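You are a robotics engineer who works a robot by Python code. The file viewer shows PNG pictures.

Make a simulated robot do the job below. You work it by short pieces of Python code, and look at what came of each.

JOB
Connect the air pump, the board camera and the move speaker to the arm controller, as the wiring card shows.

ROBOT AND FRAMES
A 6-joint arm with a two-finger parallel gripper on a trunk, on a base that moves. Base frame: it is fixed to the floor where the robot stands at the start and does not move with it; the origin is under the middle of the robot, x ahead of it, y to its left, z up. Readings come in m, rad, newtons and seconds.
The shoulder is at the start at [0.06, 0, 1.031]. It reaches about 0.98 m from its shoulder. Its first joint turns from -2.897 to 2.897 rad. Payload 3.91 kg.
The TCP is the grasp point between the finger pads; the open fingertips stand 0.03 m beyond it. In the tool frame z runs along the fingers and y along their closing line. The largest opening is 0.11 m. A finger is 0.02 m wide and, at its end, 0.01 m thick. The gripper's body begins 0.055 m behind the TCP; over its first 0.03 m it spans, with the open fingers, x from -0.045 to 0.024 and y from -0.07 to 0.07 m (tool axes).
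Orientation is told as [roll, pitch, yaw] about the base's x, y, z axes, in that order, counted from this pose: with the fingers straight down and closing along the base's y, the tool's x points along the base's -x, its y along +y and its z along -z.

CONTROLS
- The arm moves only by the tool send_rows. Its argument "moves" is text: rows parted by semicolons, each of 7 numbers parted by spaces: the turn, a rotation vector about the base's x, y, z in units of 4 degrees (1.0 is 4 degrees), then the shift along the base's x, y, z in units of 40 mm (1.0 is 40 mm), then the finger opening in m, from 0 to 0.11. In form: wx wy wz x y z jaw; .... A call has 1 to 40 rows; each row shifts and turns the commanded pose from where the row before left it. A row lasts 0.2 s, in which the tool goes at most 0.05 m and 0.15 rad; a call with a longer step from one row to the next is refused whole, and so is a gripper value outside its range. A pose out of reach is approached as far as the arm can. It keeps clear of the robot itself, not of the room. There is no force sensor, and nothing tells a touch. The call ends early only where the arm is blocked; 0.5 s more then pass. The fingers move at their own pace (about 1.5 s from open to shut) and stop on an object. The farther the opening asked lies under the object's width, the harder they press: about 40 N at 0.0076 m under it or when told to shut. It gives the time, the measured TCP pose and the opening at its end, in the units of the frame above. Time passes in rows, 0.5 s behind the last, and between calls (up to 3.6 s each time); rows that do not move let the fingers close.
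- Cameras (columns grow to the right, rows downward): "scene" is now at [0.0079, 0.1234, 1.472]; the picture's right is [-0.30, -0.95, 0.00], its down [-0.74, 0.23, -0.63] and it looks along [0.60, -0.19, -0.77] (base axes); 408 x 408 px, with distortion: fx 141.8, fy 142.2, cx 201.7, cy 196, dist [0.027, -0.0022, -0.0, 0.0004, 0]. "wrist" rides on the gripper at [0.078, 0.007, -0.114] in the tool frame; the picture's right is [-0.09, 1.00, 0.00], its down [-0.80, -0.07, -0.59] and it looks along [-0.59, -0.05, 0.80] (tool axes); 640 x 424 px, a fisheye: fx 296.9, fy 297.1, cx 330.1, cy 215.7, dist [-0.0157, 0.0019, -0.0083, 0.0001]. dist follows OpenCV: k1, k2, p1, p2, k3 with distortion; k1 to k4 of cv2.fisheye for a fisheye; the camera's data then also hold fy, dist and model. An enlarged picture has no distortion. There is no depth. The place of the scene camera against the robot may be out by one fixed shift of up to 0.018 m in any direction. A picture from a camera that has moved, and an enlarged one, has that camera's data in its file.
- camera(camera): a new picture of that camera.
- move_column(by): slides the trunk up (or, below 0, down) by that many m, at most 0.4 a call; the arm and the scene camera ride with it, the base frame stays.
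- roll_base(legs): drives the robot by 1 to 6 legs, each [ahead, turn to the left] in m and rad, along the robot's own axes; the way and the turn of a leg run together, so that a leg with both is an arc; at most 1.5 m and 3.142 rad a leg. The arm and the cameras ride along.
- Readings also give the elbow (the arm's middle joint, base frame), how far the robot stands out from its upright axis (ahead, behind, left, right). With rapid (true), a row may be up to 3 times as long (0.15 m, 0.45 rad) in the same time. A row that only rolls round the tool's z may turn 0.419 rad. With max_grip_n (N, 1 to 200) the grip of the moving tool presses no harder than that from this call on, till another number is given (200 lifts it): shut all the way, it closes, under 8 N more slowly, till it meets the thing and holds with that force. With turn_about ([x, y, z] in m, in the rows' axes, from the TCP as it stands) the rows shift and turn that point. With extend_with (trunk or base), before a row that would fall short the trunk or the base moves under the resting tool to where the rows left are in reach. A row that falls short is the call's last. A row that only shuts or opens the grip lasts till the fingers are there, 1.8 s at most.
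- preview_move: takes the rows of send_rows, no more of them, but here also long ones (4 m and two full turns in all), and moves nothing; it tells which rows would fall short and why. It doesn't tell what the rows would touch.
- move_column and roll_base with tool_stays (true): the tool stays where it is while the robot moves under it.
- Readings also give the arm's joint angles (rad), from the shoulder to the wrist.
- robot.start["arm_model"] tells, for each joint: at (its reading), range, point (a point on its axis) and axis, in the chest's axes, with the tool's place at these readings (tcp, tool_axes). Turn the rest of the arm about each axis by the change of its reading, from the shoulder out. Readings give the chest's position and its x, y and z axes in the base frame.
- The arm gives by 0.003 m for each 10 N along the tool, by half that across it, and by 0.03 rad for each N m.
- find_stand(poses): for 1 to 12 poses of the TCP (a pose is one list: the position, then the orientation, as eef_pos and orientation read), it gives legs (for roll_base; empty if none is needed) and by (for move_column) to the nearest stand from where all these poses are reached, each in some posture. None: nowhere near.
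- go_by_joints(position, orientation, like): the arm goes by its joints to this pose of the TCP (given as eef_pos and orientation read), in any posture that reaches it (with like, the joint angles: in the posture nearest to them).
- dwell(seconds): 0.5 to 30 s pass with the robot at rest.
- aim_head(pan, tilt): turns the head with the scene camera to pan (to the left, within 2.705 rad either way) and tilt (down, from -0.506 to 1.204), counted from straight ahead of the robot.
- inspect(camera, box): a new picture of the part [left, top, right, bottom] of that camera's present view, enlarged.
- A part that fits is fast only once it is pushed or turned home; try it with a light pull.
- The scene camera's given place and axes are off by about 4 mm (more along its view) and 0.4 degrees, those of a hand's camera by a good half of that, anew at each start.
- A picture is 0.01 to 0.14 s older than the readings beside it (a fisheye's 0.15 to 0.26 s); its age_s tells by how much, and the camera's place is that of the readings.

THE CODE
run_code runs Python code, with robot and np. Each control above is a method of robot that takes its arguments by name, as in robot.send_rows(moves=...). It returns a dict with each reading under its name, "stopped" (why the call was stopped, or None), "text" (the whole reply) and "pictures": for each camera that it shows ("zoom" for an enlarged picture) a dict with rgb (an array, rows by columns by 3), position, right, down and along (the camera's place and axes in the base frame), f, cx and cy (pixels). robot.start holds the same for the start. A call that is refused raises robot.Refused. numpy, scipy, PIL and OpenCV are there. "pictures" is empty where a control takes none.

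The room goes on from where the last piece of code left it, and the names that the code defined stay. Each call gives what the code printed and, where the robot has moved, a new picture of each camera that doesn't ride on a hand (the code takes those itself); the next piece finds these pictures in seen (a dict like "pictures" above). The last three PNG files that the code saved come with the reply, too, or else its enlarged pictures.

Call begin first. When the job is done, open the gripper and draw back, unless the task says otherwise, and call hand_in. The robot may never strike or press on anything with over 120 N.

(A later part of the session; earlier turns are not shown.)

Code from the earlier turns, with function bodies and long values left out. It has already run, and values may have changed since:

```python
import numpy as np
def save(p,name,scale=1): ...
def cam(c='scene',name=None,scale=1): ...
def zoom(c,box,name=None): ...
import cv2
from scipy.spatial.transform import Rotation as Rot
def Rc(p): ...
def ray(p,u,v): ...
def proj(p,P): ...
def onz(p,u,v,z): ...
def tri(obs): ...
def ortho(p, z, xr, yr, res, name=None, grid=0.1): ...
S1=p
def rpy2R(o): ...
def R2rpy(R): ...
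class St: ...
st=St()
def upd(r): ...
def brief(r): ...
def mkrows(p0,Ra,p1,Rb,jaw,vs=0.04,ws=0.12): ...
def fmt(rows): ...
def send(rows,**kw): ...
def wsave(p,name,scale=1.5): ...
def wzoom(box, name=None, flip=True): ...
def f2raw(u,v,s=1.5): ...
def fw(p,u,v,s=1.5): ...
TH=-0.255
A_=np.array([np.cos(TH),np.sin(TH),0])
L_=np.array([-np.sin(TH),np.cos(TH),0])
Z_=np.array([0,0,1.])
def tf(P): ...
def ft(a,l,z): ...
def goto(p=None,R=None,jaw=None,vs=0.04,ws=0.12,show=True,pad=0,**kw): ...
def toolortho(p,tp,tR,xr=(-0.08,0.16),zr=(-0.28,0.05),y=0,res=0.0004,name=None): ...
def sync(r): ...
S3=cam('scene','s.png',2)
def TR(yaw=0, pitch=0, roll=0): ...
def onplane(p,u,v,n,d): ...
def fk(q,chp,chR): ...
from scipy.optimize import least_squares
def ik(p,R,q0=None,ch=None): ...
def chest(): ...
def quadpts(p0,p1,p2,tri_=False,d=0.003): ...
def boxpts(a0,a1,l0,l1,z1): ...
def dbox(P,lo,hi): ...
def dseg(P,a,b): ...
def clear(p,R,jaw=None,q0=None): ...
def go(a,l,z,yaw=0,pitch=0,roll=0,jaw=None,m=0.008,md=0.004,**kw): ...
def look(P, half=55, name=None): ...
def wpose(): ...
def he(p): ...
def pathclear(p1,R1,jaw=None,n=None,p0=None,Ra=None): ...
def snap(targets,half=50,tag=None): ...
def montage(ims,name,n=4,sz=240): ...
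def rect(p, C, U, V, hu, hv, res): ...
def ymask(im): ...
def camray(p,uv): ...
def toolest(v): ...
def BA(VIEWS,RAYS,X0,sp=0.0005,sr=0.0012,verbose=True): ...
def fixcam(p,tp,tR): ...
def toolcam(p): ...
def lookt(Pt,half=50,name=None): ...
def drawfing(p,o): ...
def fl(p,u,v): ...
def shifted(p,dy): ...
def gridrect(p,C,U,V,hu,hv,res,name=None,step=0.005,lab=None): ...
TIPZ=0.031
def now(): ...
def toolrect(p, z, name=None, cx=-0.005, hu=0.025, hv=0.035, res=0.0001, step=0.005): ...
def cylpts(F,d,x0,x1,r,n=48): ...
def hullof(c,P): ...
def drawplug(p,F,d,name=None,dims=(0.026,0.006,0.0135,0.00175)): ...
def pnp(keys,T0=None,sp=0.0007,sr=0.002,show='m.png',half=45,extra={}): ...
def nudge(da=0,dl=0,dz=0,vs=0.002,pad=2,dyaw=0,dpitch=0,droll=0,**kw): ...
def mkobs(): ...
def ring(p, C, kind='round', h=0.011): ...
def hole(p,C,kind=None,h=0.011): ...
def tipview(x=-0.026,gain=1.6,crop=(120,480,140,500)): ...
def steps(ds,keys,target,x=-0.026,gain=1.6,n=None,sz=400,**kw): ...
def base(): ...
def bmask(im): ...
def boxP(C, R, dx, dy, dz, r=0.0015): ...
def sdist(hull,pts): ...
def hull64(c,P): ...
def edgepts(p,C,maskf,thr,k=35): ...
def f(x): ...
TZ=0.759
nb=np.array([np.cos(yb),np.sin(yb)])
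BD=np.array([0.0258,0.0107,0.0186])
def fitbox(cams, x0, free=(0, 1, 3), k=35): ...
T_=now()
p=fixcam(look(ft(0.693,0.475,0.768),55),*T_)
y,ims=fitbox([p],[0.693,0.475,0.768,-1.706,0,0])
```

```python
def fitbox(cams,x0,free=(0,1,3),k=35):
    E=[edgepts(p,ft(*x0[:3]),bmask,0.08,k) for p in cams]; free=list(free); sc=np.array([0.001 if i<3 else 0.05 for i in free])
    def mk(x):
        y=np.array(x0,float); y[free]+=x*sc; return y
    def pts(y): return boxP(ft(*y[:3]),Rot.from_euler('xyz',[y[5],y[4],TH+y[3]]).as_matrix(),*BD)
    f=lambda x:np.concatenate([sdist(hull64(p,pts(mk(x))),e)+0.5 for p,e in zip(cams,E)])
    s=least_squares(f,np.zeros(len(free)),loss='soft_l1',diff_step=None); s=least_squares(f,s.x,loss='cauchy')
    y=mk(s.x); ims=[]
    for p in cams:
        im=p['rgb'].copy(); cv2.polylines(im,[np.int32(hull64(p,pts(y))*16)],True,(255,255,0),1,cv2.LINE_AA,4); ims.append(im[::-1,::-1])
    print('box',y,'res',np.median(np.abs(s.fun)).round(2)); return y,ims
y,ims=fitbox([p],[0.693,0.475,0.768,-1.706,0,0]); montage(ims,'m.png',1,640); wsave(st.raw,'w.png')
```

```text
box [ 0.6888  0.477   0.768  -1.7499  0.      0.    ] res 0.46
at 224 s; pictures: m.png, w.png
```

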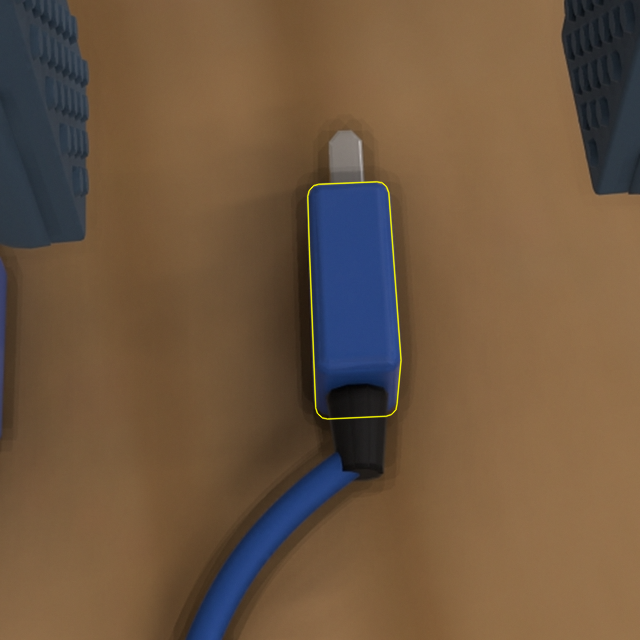

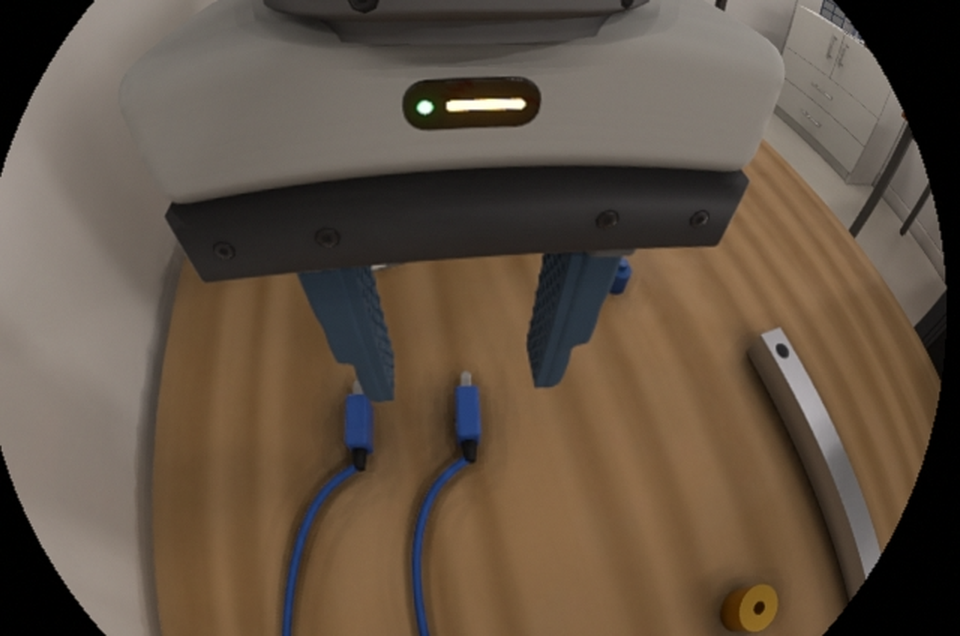

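```python
class Mv: pass
mv=Mv()
def setmv(y,side=-1,back=0.003):
    # side: sign of the tool y of the leading finger
    mv.psi=y[3]; mv.side=side; mv.u=ft(np.cos(y[3]),np.sin(y[3]),0); mv.n=side*ft(-np.sin(y[3]),np.cos(y[3]),0)
    mv.O=ft(y[0],y[1],TZ)-back*mv.u+BD[1]/2*mv.n
def fpose(En,Ez,roll,op,Eu=0):
    R=TR(mv.psi,0,roll*mv.side); E=mv.O+mv.n*En/1000+Z_*Ez/1000+mv.u*Eu/1000
    return E-R@np.array([0,mv.side*op/2000,TIPZ])-mv.off,R
def fgo(En,Ez,roll,op,Eu=0,vs=0.0025,ws=0.03,pad=1,jaw=None,pic=True,**kw):
    p,R=fpose(En,Ez,roll,op,Eu)
    w=pathclear(p,R,op/1000,n=2)
    if w['card'][1]<0.008 or w['parts'][1]<0.004 or w['dev'][1]<0.004 or 'ik' in w: raise RuntimeError('clearance %s'%w)
    r=goto(p,R,op/1000 if jaw is None else jaw,vs=vs,ws=ws,pad=pad,show=False,**kw)
    E=st.p+st.R@np.array([0,mv.side*r['opening']/2,TIPZ])-mv.O
    print('t',r['time'],'E',np.array([E@mv.n,E[2],E@mv.u])*1000,'open',r['opening'],'rpy',np.array(r['orientation'])-[0,0,TH])
    if pic:
        mv.Z=lookt([0.003,0,0.03],50); mv.ims.append(mv.Z['rgb'][::-1,::-1])
setmv(y); mv.off=ft(0.0019,0.0012,-0.0008); mv.ims=[]
fgo(-25,45,0,2,vs=0.015,pic=False)
fgo(-25,11,0,2,vs=0.008,pad=2)
for En,Ez in ((-20,11),(-15,13),(-10,15),(-5,15.8),(0,16)):
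    fgo(En,Ez,0,2)
montage(mv.ims,'m.png',3,420)
```

```text
t 225.2 E [-26.4132  45.5004   2.2091] open 0.0 rpy [ 0.     0.005 -1.745]
t 226.7 E [-26.6697  11.9004   1.0982] open 0.0 rpy [ 0.     0.005 -1.745]
t 227.7 E [-20.5863  12.4004   1.0524] open 0.0 rpy [ 0.     0.005 -1.745]
t 228.7 E [-16.8197  13.6004  -0.1776] open 0.0 rpy [ 0.     0.005 -1.745]
t 229.7 E [-11.5973  17.2004   0.9206] open 0.0 rpy [ 0.     0.005 -1.745]
t 230.9 E [-5.8281 17.1004  0.8394] open 0.0 rpy [ 0.     0.005 -1.745]
t 231.8 E [-0.1361 16.8008  1.1011] open 0.0 rpy [ 0.     0.007 -1.745]
at 232 s; pictures: scene, m.png
```

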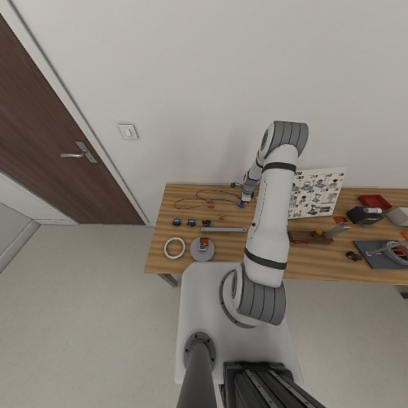

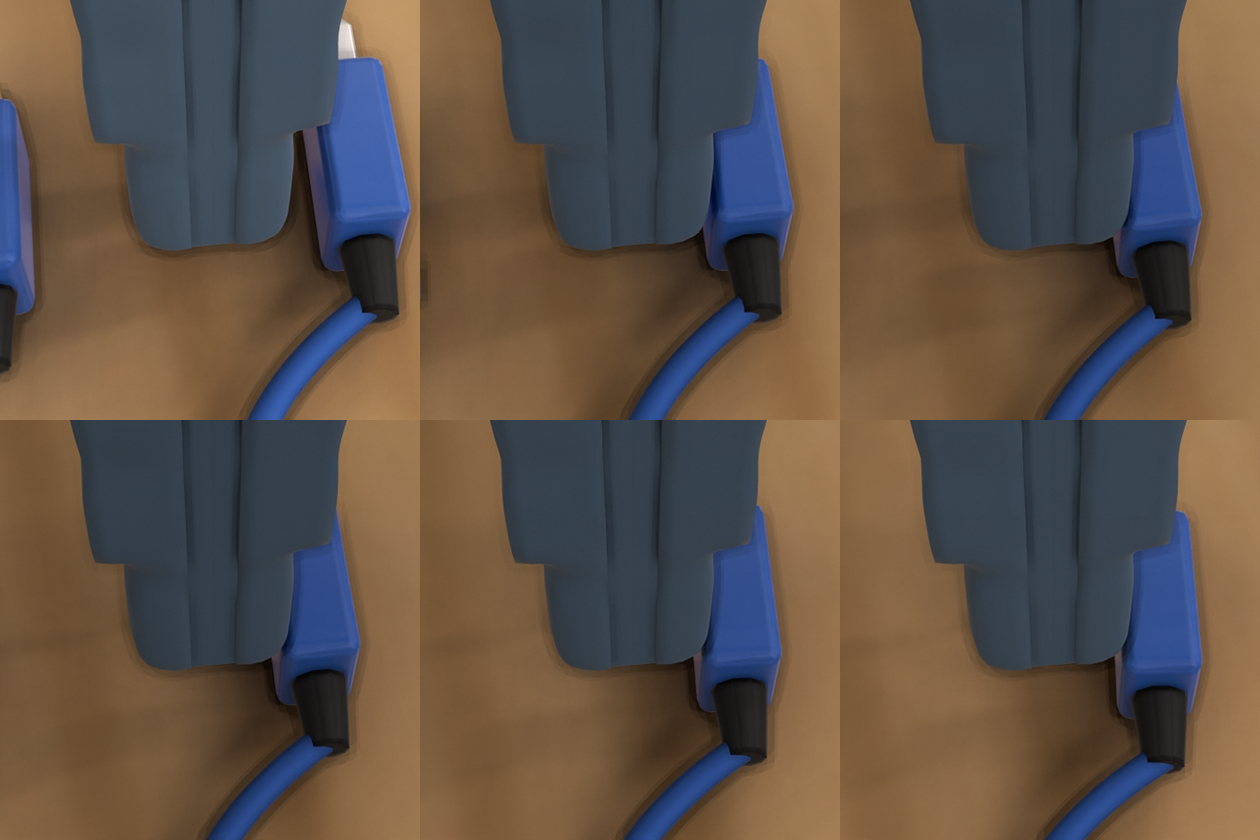

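```python
fgo(-6,20,0,2,pic=False,vs=0.005); fgo(10,50,0,2,pic=False,vs=0.015); fgo(35,50,0,40,pic=False,vs=0.015,pad=4)
T_=now(); p=fixcam(look(ft(0.672,0.48,0.768),55),*T_); print('act-cmd',tf(T_[0]-st.cp))
y,ims=fitbox([p],[0.672,0.48,0.768,-1.75,0,0]); montage(ims,'m.png',1,640)
```

```text
t 232.9 E [-7.5411 20.4004  1.9191] open 0.0 rpy [ 0.     0.005 -1.745]
t 233.9 E [ 9.727  49.7008  0.8519] open 0.0 rpy [ 0.002  0.007 -1.745]
t 234.9 E [34.7523 50.3604  1.6421] open 0.0399 rpy [ 0.002  0.004 -1.75 ]
act-cmd [ 0.0019  0.0002 -0.0001]
box [ 0.6697  0.4824  0.768  -1.8315  0.      0.    ] res 0.49
at 235 s; pictures: scene, m.png
```

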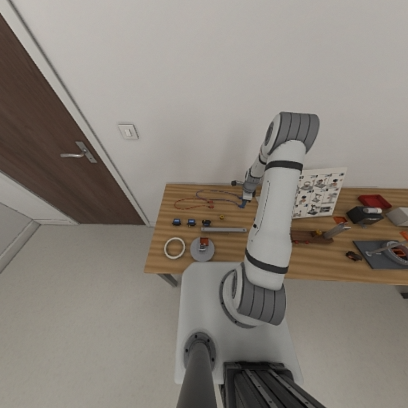

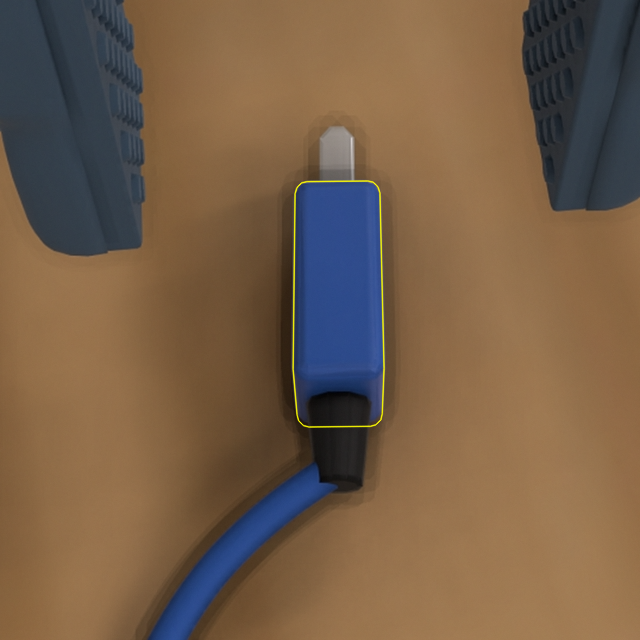

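```python
def tgo(Tn,Tz,roll,op,**kw):
    fgo(Tn+op*np.cos(roll),Tz+op*np.sin(roll),roll,op,**kw)
setmv(y); mv.off=ft(0.0019,0.0004,0.0); mv.ims=[]
tgo(-14,40,0.08,30,vs=0.01,pic=False)
tgo(-14,14.5,0.08,30,vs=0.008,pad=2)
for Tn,Tz in ((-10.7,14.8),(-6,17.2),(-1,18.2),(4,17.8),(9,16)):
    tgo(Tn,Tz,0.08,30)
montage(mv.ims,'m.png',3,420)
```

```text
t 236.3 E [16.1528 41.5369 -0.5088] open 0.0301 rpy [-0.082  0.    -1.834]
t 237.6 E [15.4336 16.2369 -0.4567] open 0.0301 rpy [-0.082  0.    -1.834]
t 238.3 E [18.1249 16.7369 -0.5404] open 0.0301 rpy [-0.082  0.    -1.834]
t 239.2 E [23.3507 19.7369  0.5826] open 0.0301 rpy [-0.082  0.    -1.834]
t 240.1 E [29.9716 20.7369 -0.1473] open 0.0301 rpy [-0.082  0.    -1.834]
t 241.0 E [32.964  21.8194 -1.4229] open 0.0301 rpy [-0.081  0.    -1.834]
t 241.9 E [38.2607 17.8544 -0.5233] open 0.0301 rpy [-0.083  0.    -1.834]
at 242 s; pictures: scene, m.png
```

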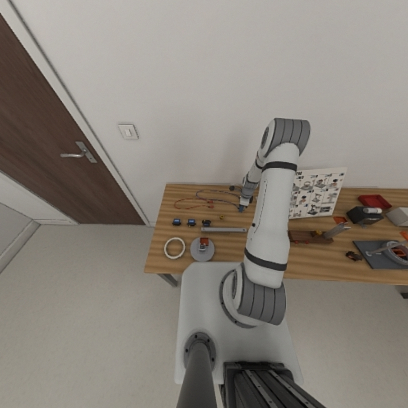

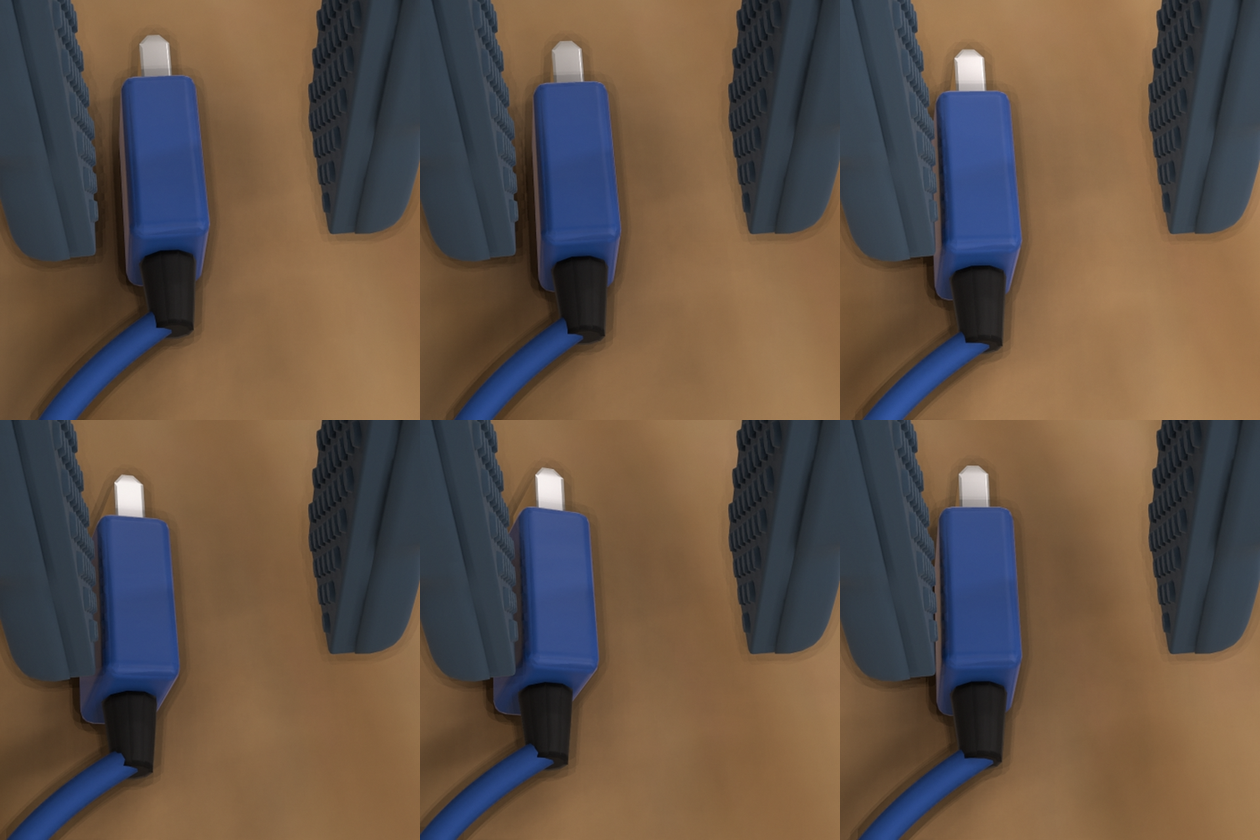

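```python
def measure(y0,free=(0,1,3),half=50):
    T_=now(); p=fixcam(look(ft(*y0[:3]),half),*T_); st.lastoff=T_[0]-st.cp
    return fitbox([p],y0,free)
tgo(4,16,0.08,30,pic=False)
c=tf(mv.O+mv.n*0.0155+mv.u*0.003)
y,ims=measure([c[0],c[1],0.768,-1.86,0,0]); print(tf(st.lastoff))
setmv(y); mv.ims=ims
tgo(-13,13,0.08,30,pad=2,pic=False)
for Tn,Tz in ((-9.5,13),(-7,15),(-4,16.8),(-1,17.6),(2,18)):
    tgo(Tn,Tz,0.08,30,pad=0)
montage(mv.ims,'m.png',3,420)
```

```text
t 242.6 E [34.4529 17.5544 -0.4977] open 0.0301 rpy [-0.083  0.    -1.834]
box [ 0.6525  0.4878  0.768  -1.8747  0.      0.    ] res 0.72
[ 0.0022  0.0014 -0.0008]
t 243.5 E [16.8568 15.5544 -1.1222] open 0.0301 rpy [-0.083  0.001 -1.875]
t 244.1 E [19.5061 14.9544  1.2423] open 0.0301 rpy [-0.083  0.001 -1.875]
t 244.8 E [22.4319 16.3544  0.7131] open 0.0301 rpy [-0.083  0.001 -1.875]
t 245.7 E [24.467  18.2544  1.0422] open 0.0301 rpy [-0.083  0.001 -1.875]
t 246.4 E [28.3048 19.3544 -1.5114] open 0.0301 rpy [-0.083  0.001 -1.875]
t 247.2 E [30.5725 18.8544  1.0862] open 0.0301 rpy [-0.083  0.001 -1.875]
at 247 s; pictures: scene, m.png
```

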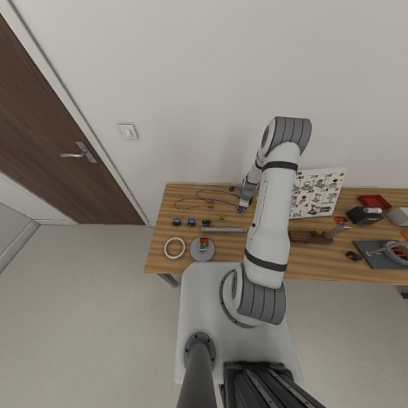

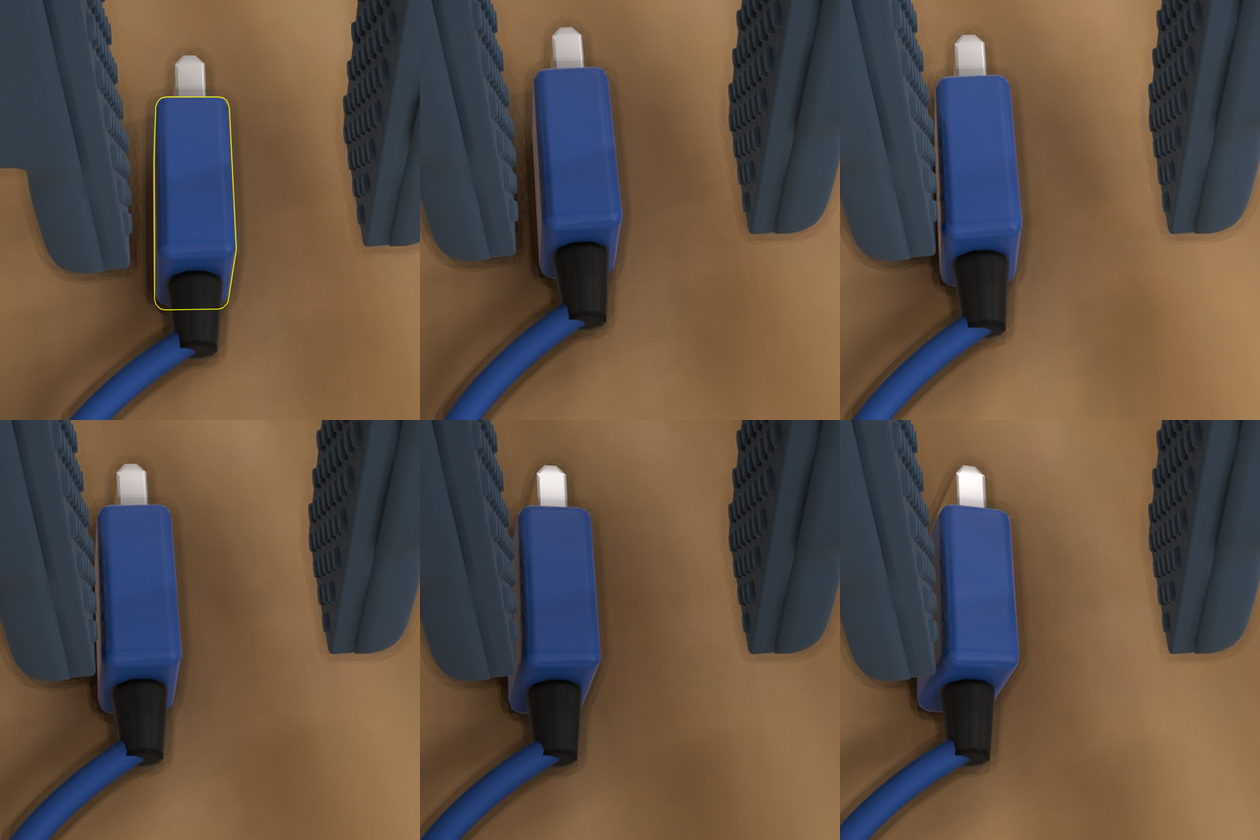

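```python
def bmask(im):
    f=cv2.GaussianBlur(im,(0,0),0.8).astype(float); return (f[...,2]-f[...,1])/(f.sum(2)+1)-0.04
def fitroll(p,x0):
    e=edgepts(p,ft(*x0[:3]),bmask,0.08); best=None
    def mk(x):
        y=np.array(x0,float); y[0]+=x[0]*.001; y[1]+=x[1]*.001; y[3]+=x[2]*.05; y[5]=x[3]*.1
        y[2]=TZ-0.0003+0.0015+(BD[2]/2-0.0015)*abs(np.cos(y[5]))+(BD[1]/2-0.0015)*abs(np.sin(y[5])); return y
    def pts(y): return boxP(ft(*y[:3]),Rot.from_euler('xyz',[y[5],y[4],TH+y[3]]).as_matrix(),*BD)
    f=lambda x:sdist(hull64(p,pts(mk(x))),e)+0.5
    for r0 in (x0[5]-0.3,x0[5]+0.05,x0[5]+0.4):
        s=least_squares(f,np.array([0,0,0,r0*10]),loss='soft_l1'); s=least_squares(f,s.x,loss='cauchy')
        if best is None or s.cost<best.cost: best=s
    y=mk(best.x); im=p['rgb'].copy(); cv2.polylines(im,[np.int32(hull64(p,pts(y))*16)],True,(255,255,0),1,cv2.LINE_AA,4)
    C=ft(*y[:3])-mv.O; piv=C@mv.n*1000+(BD[1]/2*np.cos(y[5])-BD[2]/2*abs(np.sin(y[5])))*1000
    print('    roll deg %.0f'%np.degrees(y[5]),'pivot n %.1f'%piv,'u %.1f'%(C@mv.u*1000),'yaw %.3f'%y[3],'res %.2f'%np.median(np.abs(best.fun))); return y,im[::-1,::-1]
def track():
    p=fixcam(mv.Z,st.cp+mv.off,st.R); mv.y,im=fitroll(p,mv.y); mv.ims[-1]=im
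mv.y=y.copy(); mv.y[:2]=tf(mv.O+mv.n*0.003+mv.u*0.003)[:2]; mv.y[5]=0.3; mv.ims=mv.ims[-1:]; track()
for Tn,Tz in ((5,18.6),(8,19),(11,19.2)):
    tgo(Tn,Tz,0.08,30,pad=0); mv.y[:2]+=tf(mv.n)[:2]*0.002; track()
montage(mv.ims,'m.png',4,380)
```

```text
roll deg 4 pivot n 11.7 u 4.4 yaw -1.888 res 0.55
t 247.9 E [34.4309 19.5544  1.1402] open 0.0301 rpy [-0.083  0.001 -1.875]
    roll deg 5 pivot n 14.5 u 4.0 yaw -1.897 res 0.55
t 248.6 E [38.4911 20.7544 -0.4487] open 0.0301 rpy [-0.083  0.001 -1.875]
    roll deg 5 pivot n 17.4 u 4.2 yaw -1.904 res 0.48
t 249.5 E [39.9217 20.8544  1.0357] open 0.0301 rpy [-0.083  0.001 -1.875]
    roll deg 6 pivot n 20.0 u 3.5 yaw -1.912 res 0.49
at 250 s; pictures: scene, m.png
```

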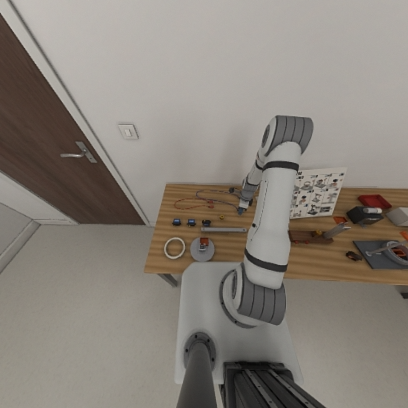

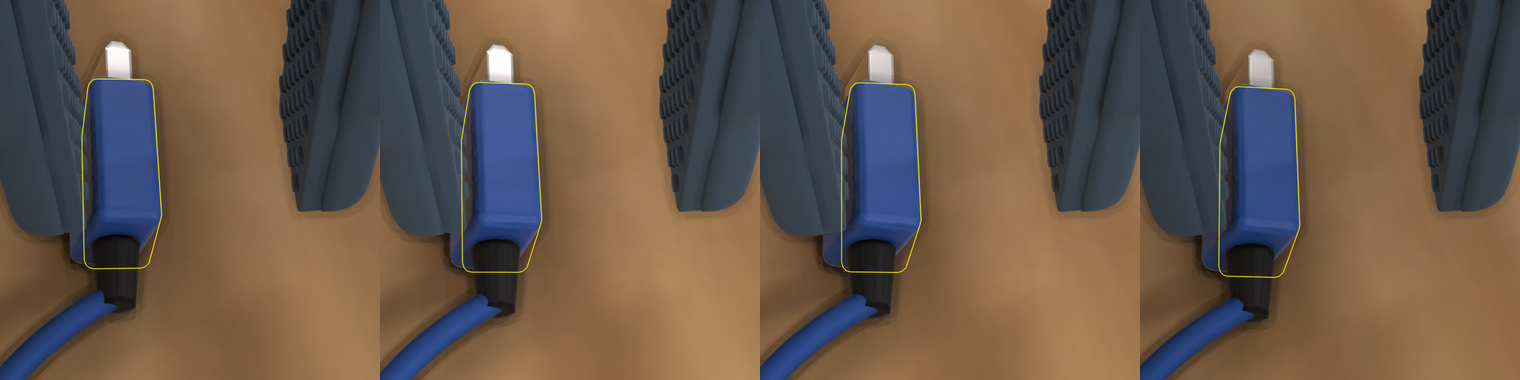

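```python
tgo(3,18,0.08,30,pic=False); tgo(3,50,0.0,30,pic=False,vs=0.01)
go(0.66,0.53,0.97,-1.7,jaw=0.09,pad=3)
T_=now(); wsave(st.raw,'w.png'); V3=fixcam(st.raw,*st.T)
gridrect(V3,ft(0.68,0.56,TZ+0.004),-L_,A_,0.2,0.16,0.0005,'g.png',step=0.05);
```

```text
t 250.6 E [31.6538 19.0544  1.0547] open 0.0301 rpy [-0.083  0.001 -1.875]
t 251.8 E [32.43   50.3457 -0.6058] open 0.0301 rpy [-0.003  0.005 -1.875]
t 253.2 at [0.6626 0.5301 0.9694] rpy [ 0.001 -0.001 -1.7  ] open 0.0897 {'card': ('wrist', 0.943), 'dev': ('body', 0.605), 'parts': ('body', 0.069)}
at 253 s; pictures: scene, w.png, g.png
```

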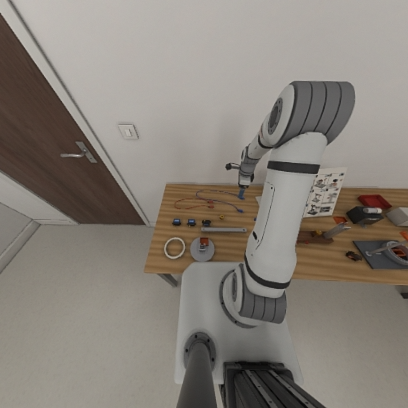

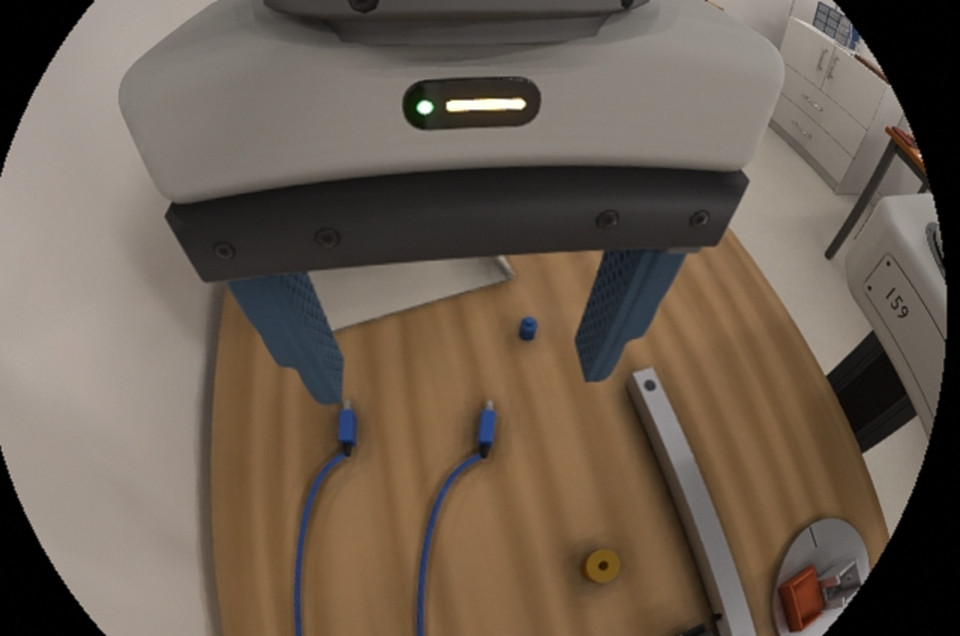

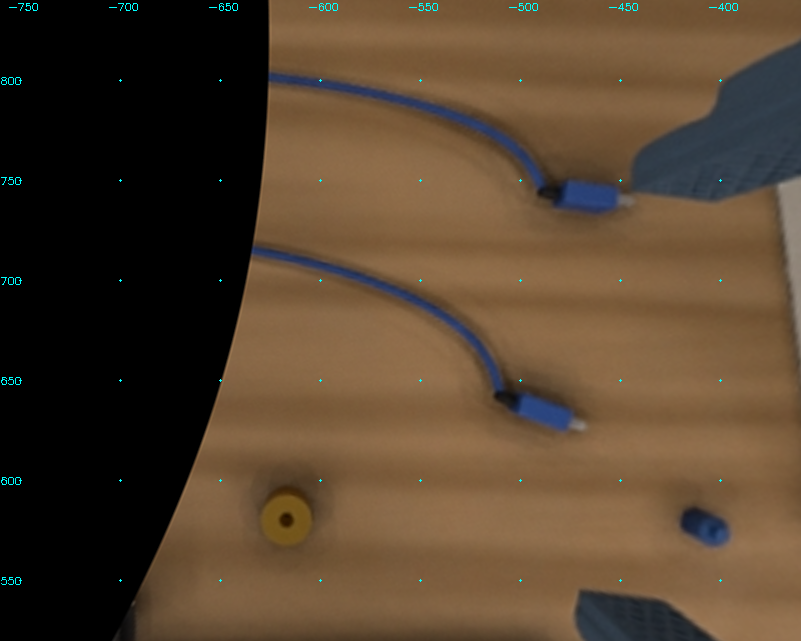

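```python
go(0.635,0.492,0.85,-1.91,jaw=0.032,pad=3)
y,ims=measure([0.634,0.49,0.768,-1.92,0,0]); off=st.lastoff; print(tf(off))
g=y[:2]-0.003*np.array([np.cos(y[3]),np.sin(y[3])])-tf(off)[:2]
go(g[0],g[1],0.82,y[3],vs=0.012,pad=2)
go(g[0],g[1],0.7935,y[3],vs=0.007,pad=3)
T_=now(); print(tf(T_[0])); Z=lookt([-0.003,0,0.024],50)
ims.append(Z['rgb'][::-1,::-1]); montage(ims,'m.png',2,560)
```

```text
t 254.7 at [0.6383 0.4923 0.8509] rpy [-0.003  0.003 -1.906] open 0.0318 {'card': ('wrist', 0.939), 'dev': ('body', 0.599), 'parts': ('body', 0.063)}
box [ 0.6371  0.4921  0.768  -1.923   0.      0.    ] res 0.3
[0.0031 0.0007 0.0004]
t 255.8 at [0.6375 0.4941 0.8196] rpy [-0.004  0.001 -1.923] open 0.0318 {'card': ('wrist', 0.939), 'dev': ('body', 0.599), 'parts': ('body', 0.063)}
t 257.3 at [0.6372 0.4946 0.7933] rpy [-0.004  0.001 -1.923] open 0.0318 {'card': ('wrist', 0.941), 'dev': ('body', 0.601), 'parts': ('body', 0.065)}
[0.6382 0.495  0.7932]
at 257 s; pictures: scene, m.png
```

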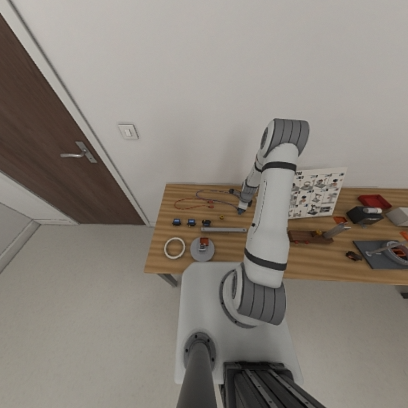

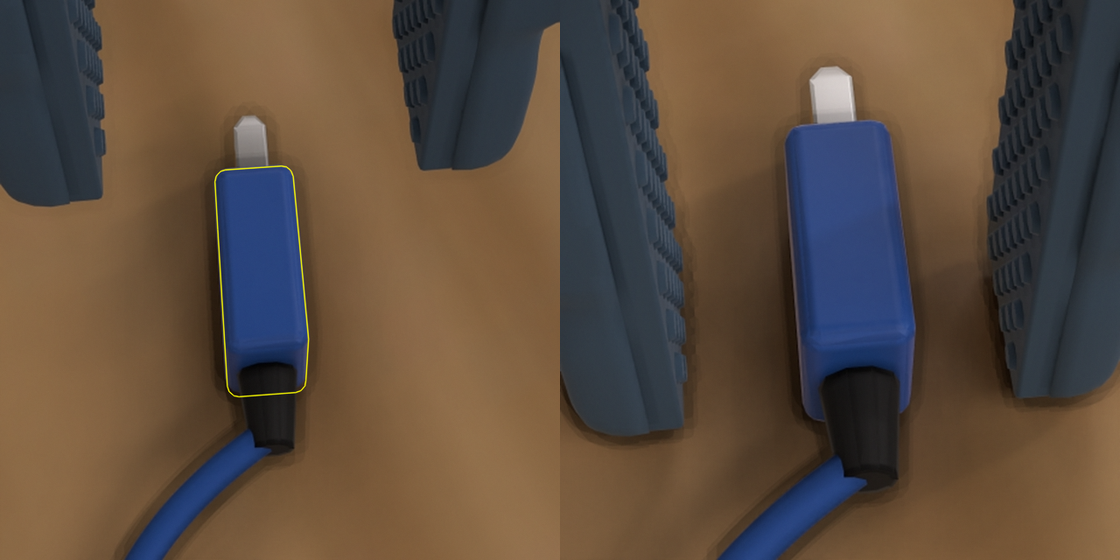

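```python
goto(jaw=0.0); 
go(0.66,0.52,0.88,-1.8,vs=0.015)
go(0.69,0.57,1.02,-1.6,vs=0.02,pad=3)
now(); wsave(st.raw,'w.png')
robot.aim_head(pan=0.05,tilt=0.6)
S=cam('scene'); u,v=proj(S,ft(0.72,0.62,0.88)); z=zoom('scene',[int(u-50),int(v-50),int(u+50),int(v+50)]); save(z,'z.png',2)
```

```text
t 258.1 pos [0.7415, 0.3178, 0.793] rpy [-0.004, 0.001, -2.178] open 0.0095 q [0.227, 0.845, 0.0, 1.997, 0.007, 0.304, 1.719] stopped None
t 259.9 at [0.6634 0.5212 0.88  ] rpy [ 0.    -0.001 -1.798] open 0.0095 {'card': ('wrist', 0.942), 'dev': ('body', 0.601), 'parts': ('body', 0.065)}
t 262.2 at [0.6919 0.5687 1.0195] rpy [-0.001  0.001 -1.599] open 0.0095 {'card': ('wrist', 0.973), 'dev': ('body', 0.631), 'parts': ('body', 0.091)}
4.11 times; it has an f, cx and cy of its own (408, 408, 3) 582.3 93.0 37.9
at 263 s; pictures: scene, w.png, z.png
```

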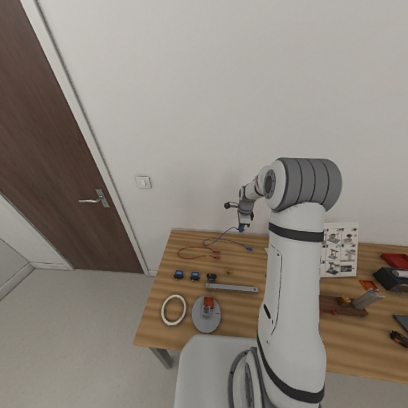

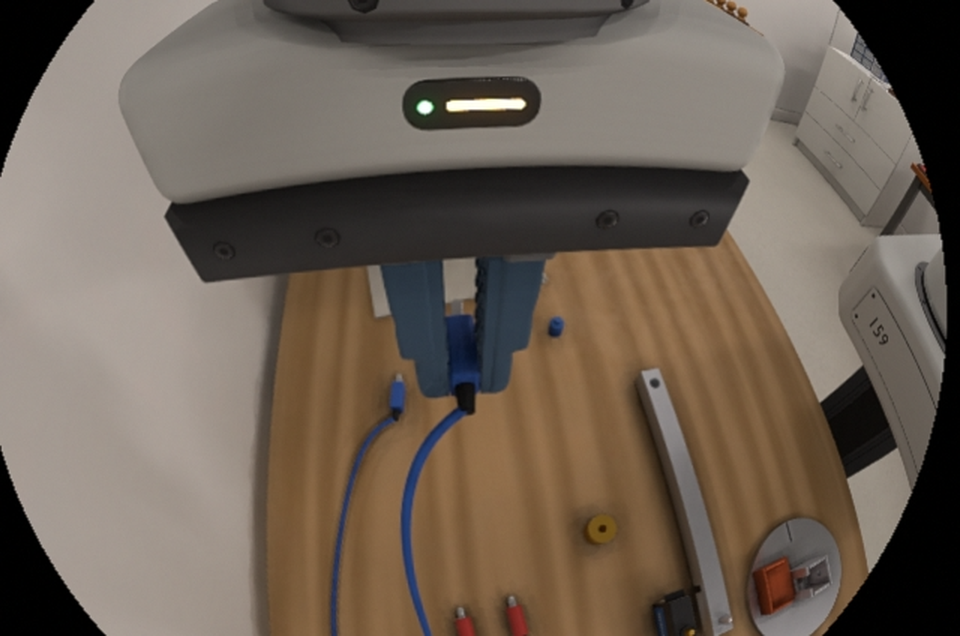

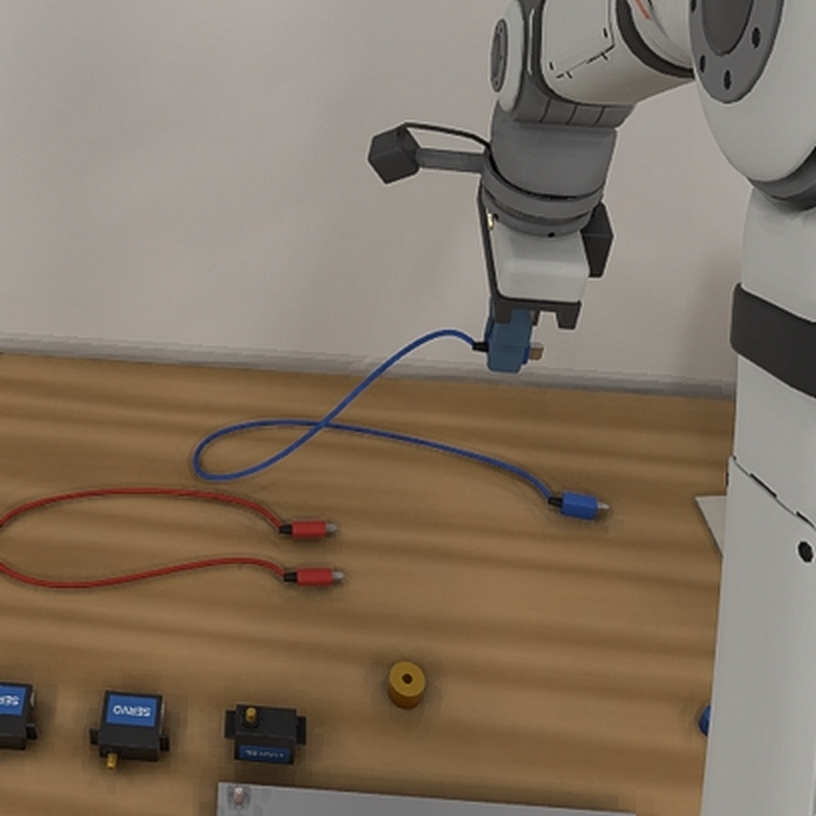

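```python
go(0.70,0.57,1.15,-1.57,vs=0.02)
r=sync(robot.move_column(by=0.08)); brief(r)
go(0.69,0.55,1.38,-1.57,vs=0.02,pad=5)
now(); wsave(st.raw,'w.png')
def sz(P,h=60,name='z.png',sc=2):
    S=cam('scene'); u,v=proj(S,P); z=zoom('scene',[int(max(0,u-h)),int(max(0,v-h)),int(min(408,u+h)),int(min(408,v+h))]); save(z,name,sc); return z
z=sz(ft(0.72,0.60,1.05),80)
```

```text
t 265.2 at [0.7026 0.5707 1.1492] rpy [ 0.    -0.001 -1.573] open 0.0095 {'card': ('body', 1.035), 'dev': ('body', 0.712), 'parts': ('body', 0.149)}
t 266.8 pos [0.8242, 0.3749, 1.2287] rpy [0.0, -0.001, -1.828] open 0.0095 q [0.059, 0.342, 0.0, 1.639, 0.0, 1.161, 1.545] stopped None
t 270.1 at [0.6887 0.5485 1.3818] rpy [ 0.001 -0.001 -1.563] open 0.0095 {'card': ('upper', 1.058), 'dev': ('fing', 0.786), 'parts': ('fing', 0.24)}
2.58 times; it has an f, cx and cy of its own (408, 408, 3) 366.3 122.8 126.0
at 271 s; pictures: scene, w.png, z.png
```

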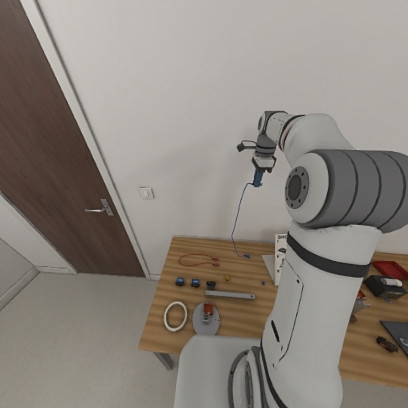

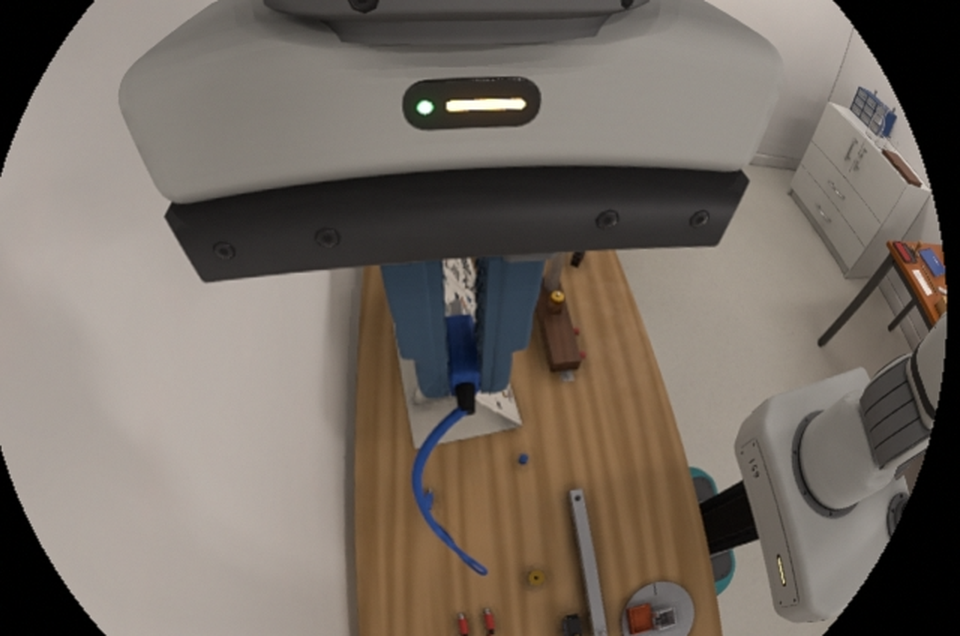

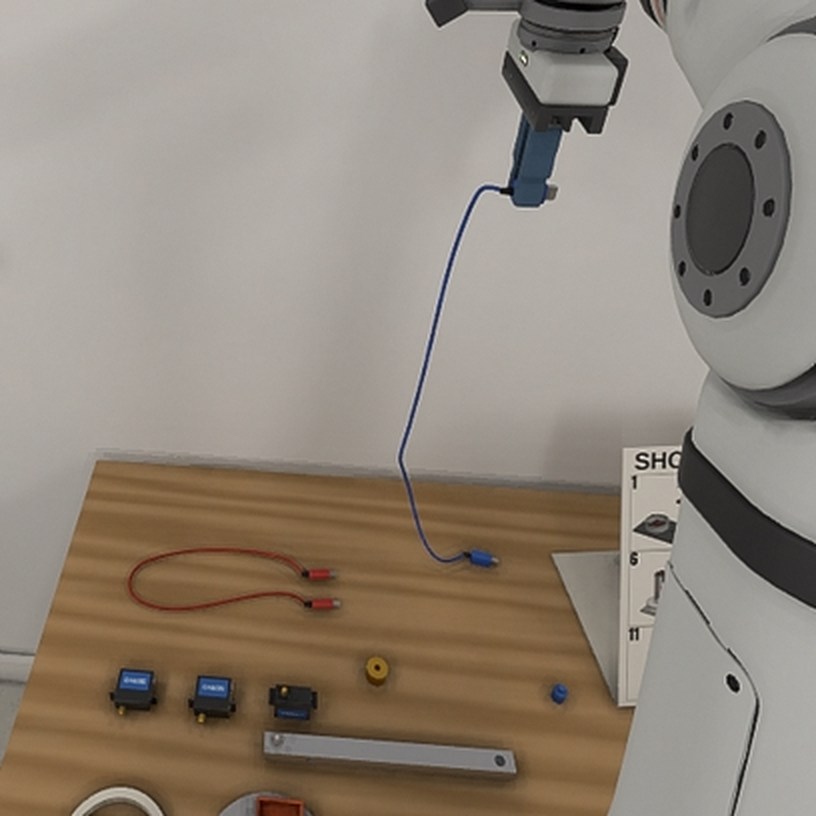

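```python
print(clear(ft(0.66,0.50,1.52),TR(-1.57))[1:],clear(ft(0.60,0.52,1.56),TR(-1.57))[1:])
go(0.68,0.50,1.45,-1.57,vs=0.015)
go(0.65,0.50,1.52,-1.57,vs=0.015,pad=10)
now(); wsave(st.raw,'w.png')
z=sz(ft(0.68,0.52,1.1),85)
```

```text
(array([ 0.2044,  0.3158,  0.    ,  0.8716, -0.0001,  1.9541,  1.3956]), np.float64(9.203692169482329e-17)) (array([ 0.1826,  0.184 ,  0.    ,  0.9348, -0.0001,  2.0226,  1.4174]), np.float64(2.459390285842067e-16))
t 272.6 at [0.6798 0.4995 1.4497] rpy [ 0.001  0.001 -1.563] open 0.0095 {'card': ('upper', 1.058), 'dev': ('upper', 0.832), 'parts': ('fing', 0.349)}
t 276.5 at [0.65   0.5011 1.5205] rpy [ 0.001 -0.001 -1.563] open 0.0095 {'card': ('upper', 1.057), 'dev': ('upper', 0.832), 'parts': ('fing', 0.396)}
2.44 times; it has an f, cx and cy of its own (408, 408, 3) 345.7 85.0 133.0
at 277 s; pictures: scene, w.png, z.png
```

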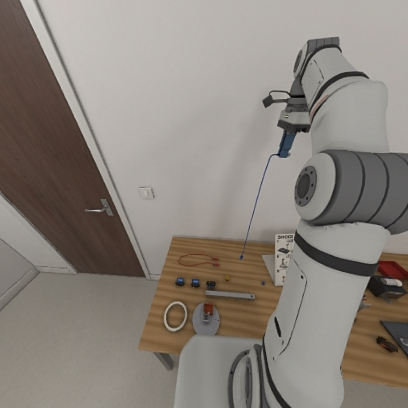

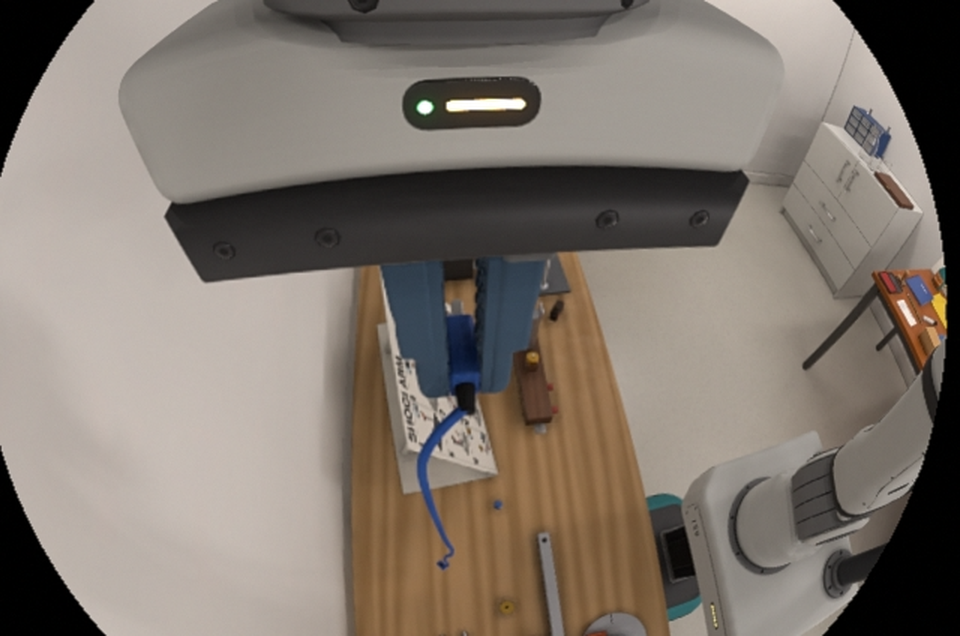

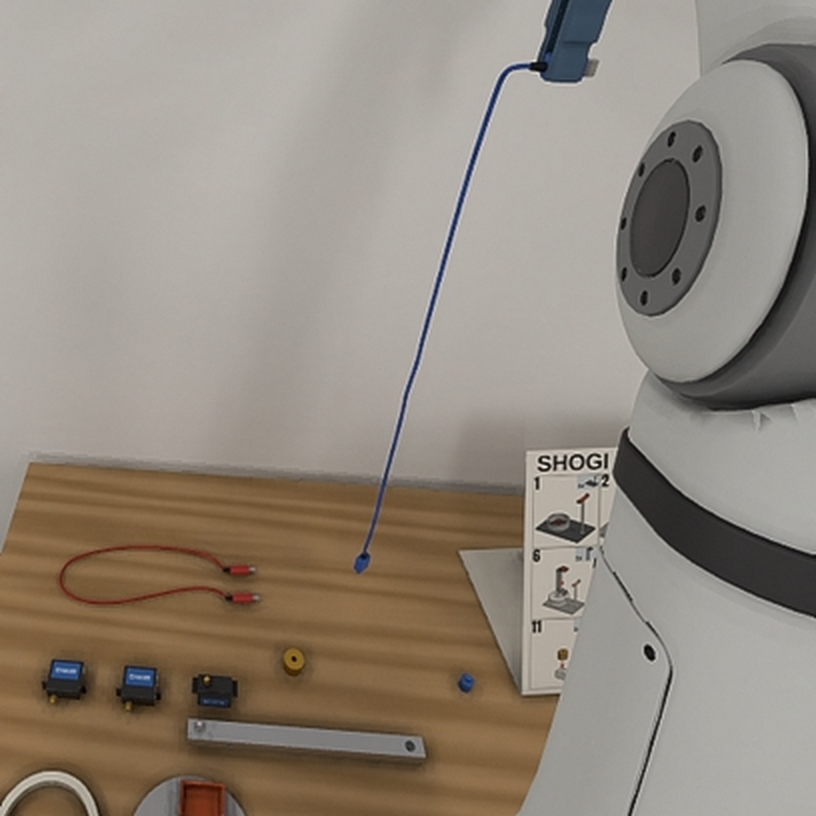

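```python
X2,e=tri([(z,361/2,566/2),fw(fixcam(st.raw,*st.T),443,565)]); print('plug2',tf(X2),e,'tcp',tf(st.p))
print('leg foot',tf(onz(S1,478/2,471/2,0)),'leg top',tf(onz(S1,497/2,395/2,0.70)))
print('leg foot S3',tf(onz(S3,520/2,580/2,0.2)))
gridrect(S1,ft(0.3,-1.15,TZ),-L_,A_,0.6,0.6,0.0015,'g.png',step=0.1);
```

```text
plug2 [0.6917 0.5276 0.8013] [0.0025, 0.0025] tcp [0.65   0.5011 1.5205]
leg foot [ 0.2927 -1.0185  0.    ] leg top [ 0.2667 -0.9027  0.7   ]
leg foot S3 [ 0.2575 -0.9167  0.2   ]
at 277 s; pictures: g.png
```

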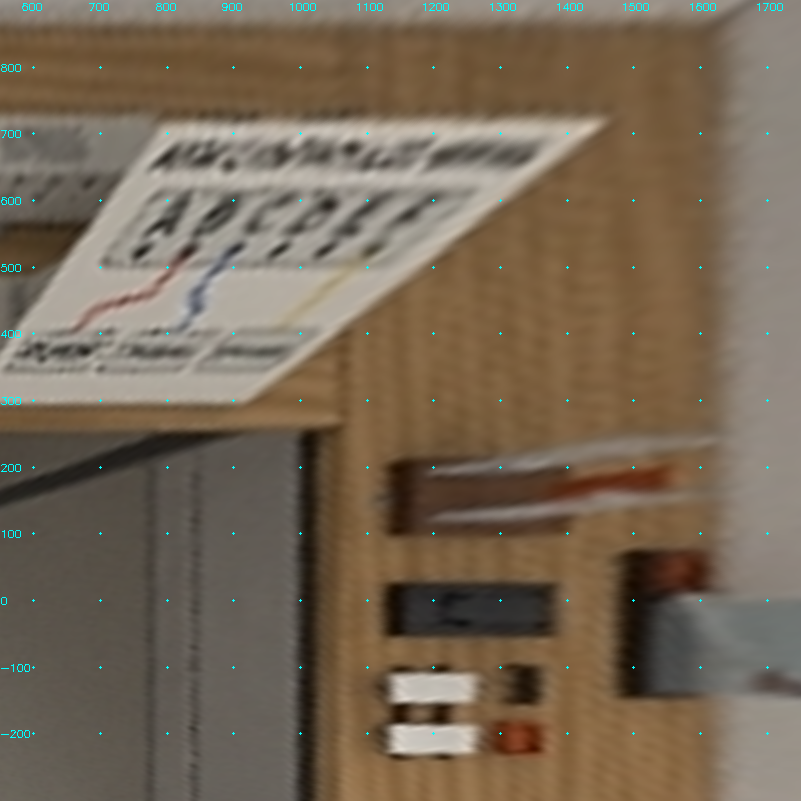

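```python
go(0.66,0.52,1.60,-1.0,-0.35,-0.3,vs=0.012,ws=0.08)
go(0.66,0.54,1.72,-0.2,-1.0,0,vs=0.015,ws=0.08)
go(0.62,0.56,1.85,0,-1.5,0,vs=0.015,ws=0.08,pad=8); brief(st.r)
robot.aim_head(pan=0.0,tilt=0.3)
S=cam('scene','s.png',2)
```

```text
Traceback (most recent call last):
  File "code74", line 2, in <module>
    go(0.66,0.52,1.60,-1.0,-0.35,-0.3,vs=0.012,ws=0.08)
    ~~^^^^^^^^^^^^^^^^^^^^^^^^^^^^^^^^^^^^^^^^^^^^^^^^^
  File "code20", line 15, in go
    if w['card'][1]<m or w['parts'][1]<m or w['dev'][1]<md or 'ik' in w: raise RuntimeError('clearance %s'%w)
                                                                         ^^^^^^^^^^^^^^^^^^^^^^^^^^^^^^^^^^^^
RuntimeError: clearance {'card': ('upper', 1.057), 'dev': ('upper', 0.832), 'parts': ('fing', 0.467), 'ik': (array([-0.02,  0.6 ,  0.  ,  0.2 , -0.65,  2.33,  0.64]), -1)}
at 277 s; pictures: none, as the robot has not moved
```

```python
def goR(a,l,z,R,jaw=None,m=0.008,md=0.004,**kw):
    p=ft(a,l,z); w=pathclear(p,R,max(st.jaw,jaw or 0))
    if w['card'][1]<m or w['parts'][1]<m or w['dev'][1]<md or 'ik' in w: raise RuntimeError('clearance %s'%w)
    kw.setdefault('show',False); r=goto(p,R,jaw,**kw)
    print('t',r['time'],'at',tf(st.p),'q',r['joint angles'],w); return r
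def tilt(th,yaw,az=0):
    ax=ft(-np.sin(az),np.cos(az),0); return Rot.from_rotvec(-th*ax).as_matrix()@TR(yaw)
goR(0.66,0.52,1.58,tilt(0.45,-1.2),vs=0.012,ws=0.08)
goR(0.66,0.54,1.72,tilt(1.05,-0.4),vs=0.015,ws=0.08)
goR(0.62,0.56,1.85,tilt(1.5,0),vs=0.015,ws=0.08,pad=8)
robot.aim_head(pan=0.0,tilt=0.3)
S=cam('scene','s.png',2)
```

```text
t 281.1 at [0.6592 0.5206 1.5813] q [0.197, 0.096, 0.0, 1.045, 0.077, 1.555, 1.047] {'card': ('upper', 1.058), 'dev': ('upper', 0.832), 'parts': ('fing', 0.467)}
t 285.5 at [0.6601 0.5409 1.7224] q [0.176, -0.033, 0.0, 1.0, 0.14, 1.141, 0.264] {'card': ('upper', 1.058), 'dev': ('upper', 0.832), 'parts': ('upper', 0.524)}
t 290.0 at [0.6192 0.5596 1.8523] q [0.131, -0.106, 0.0, 0.916, 0.126, 0.841, -0.091] {'card': ('upper', 1.058), 'dev': ('upper', 0.832), 'parts': ('upper', 0.524)}
at 291 s; pictures: scene, s.png
```

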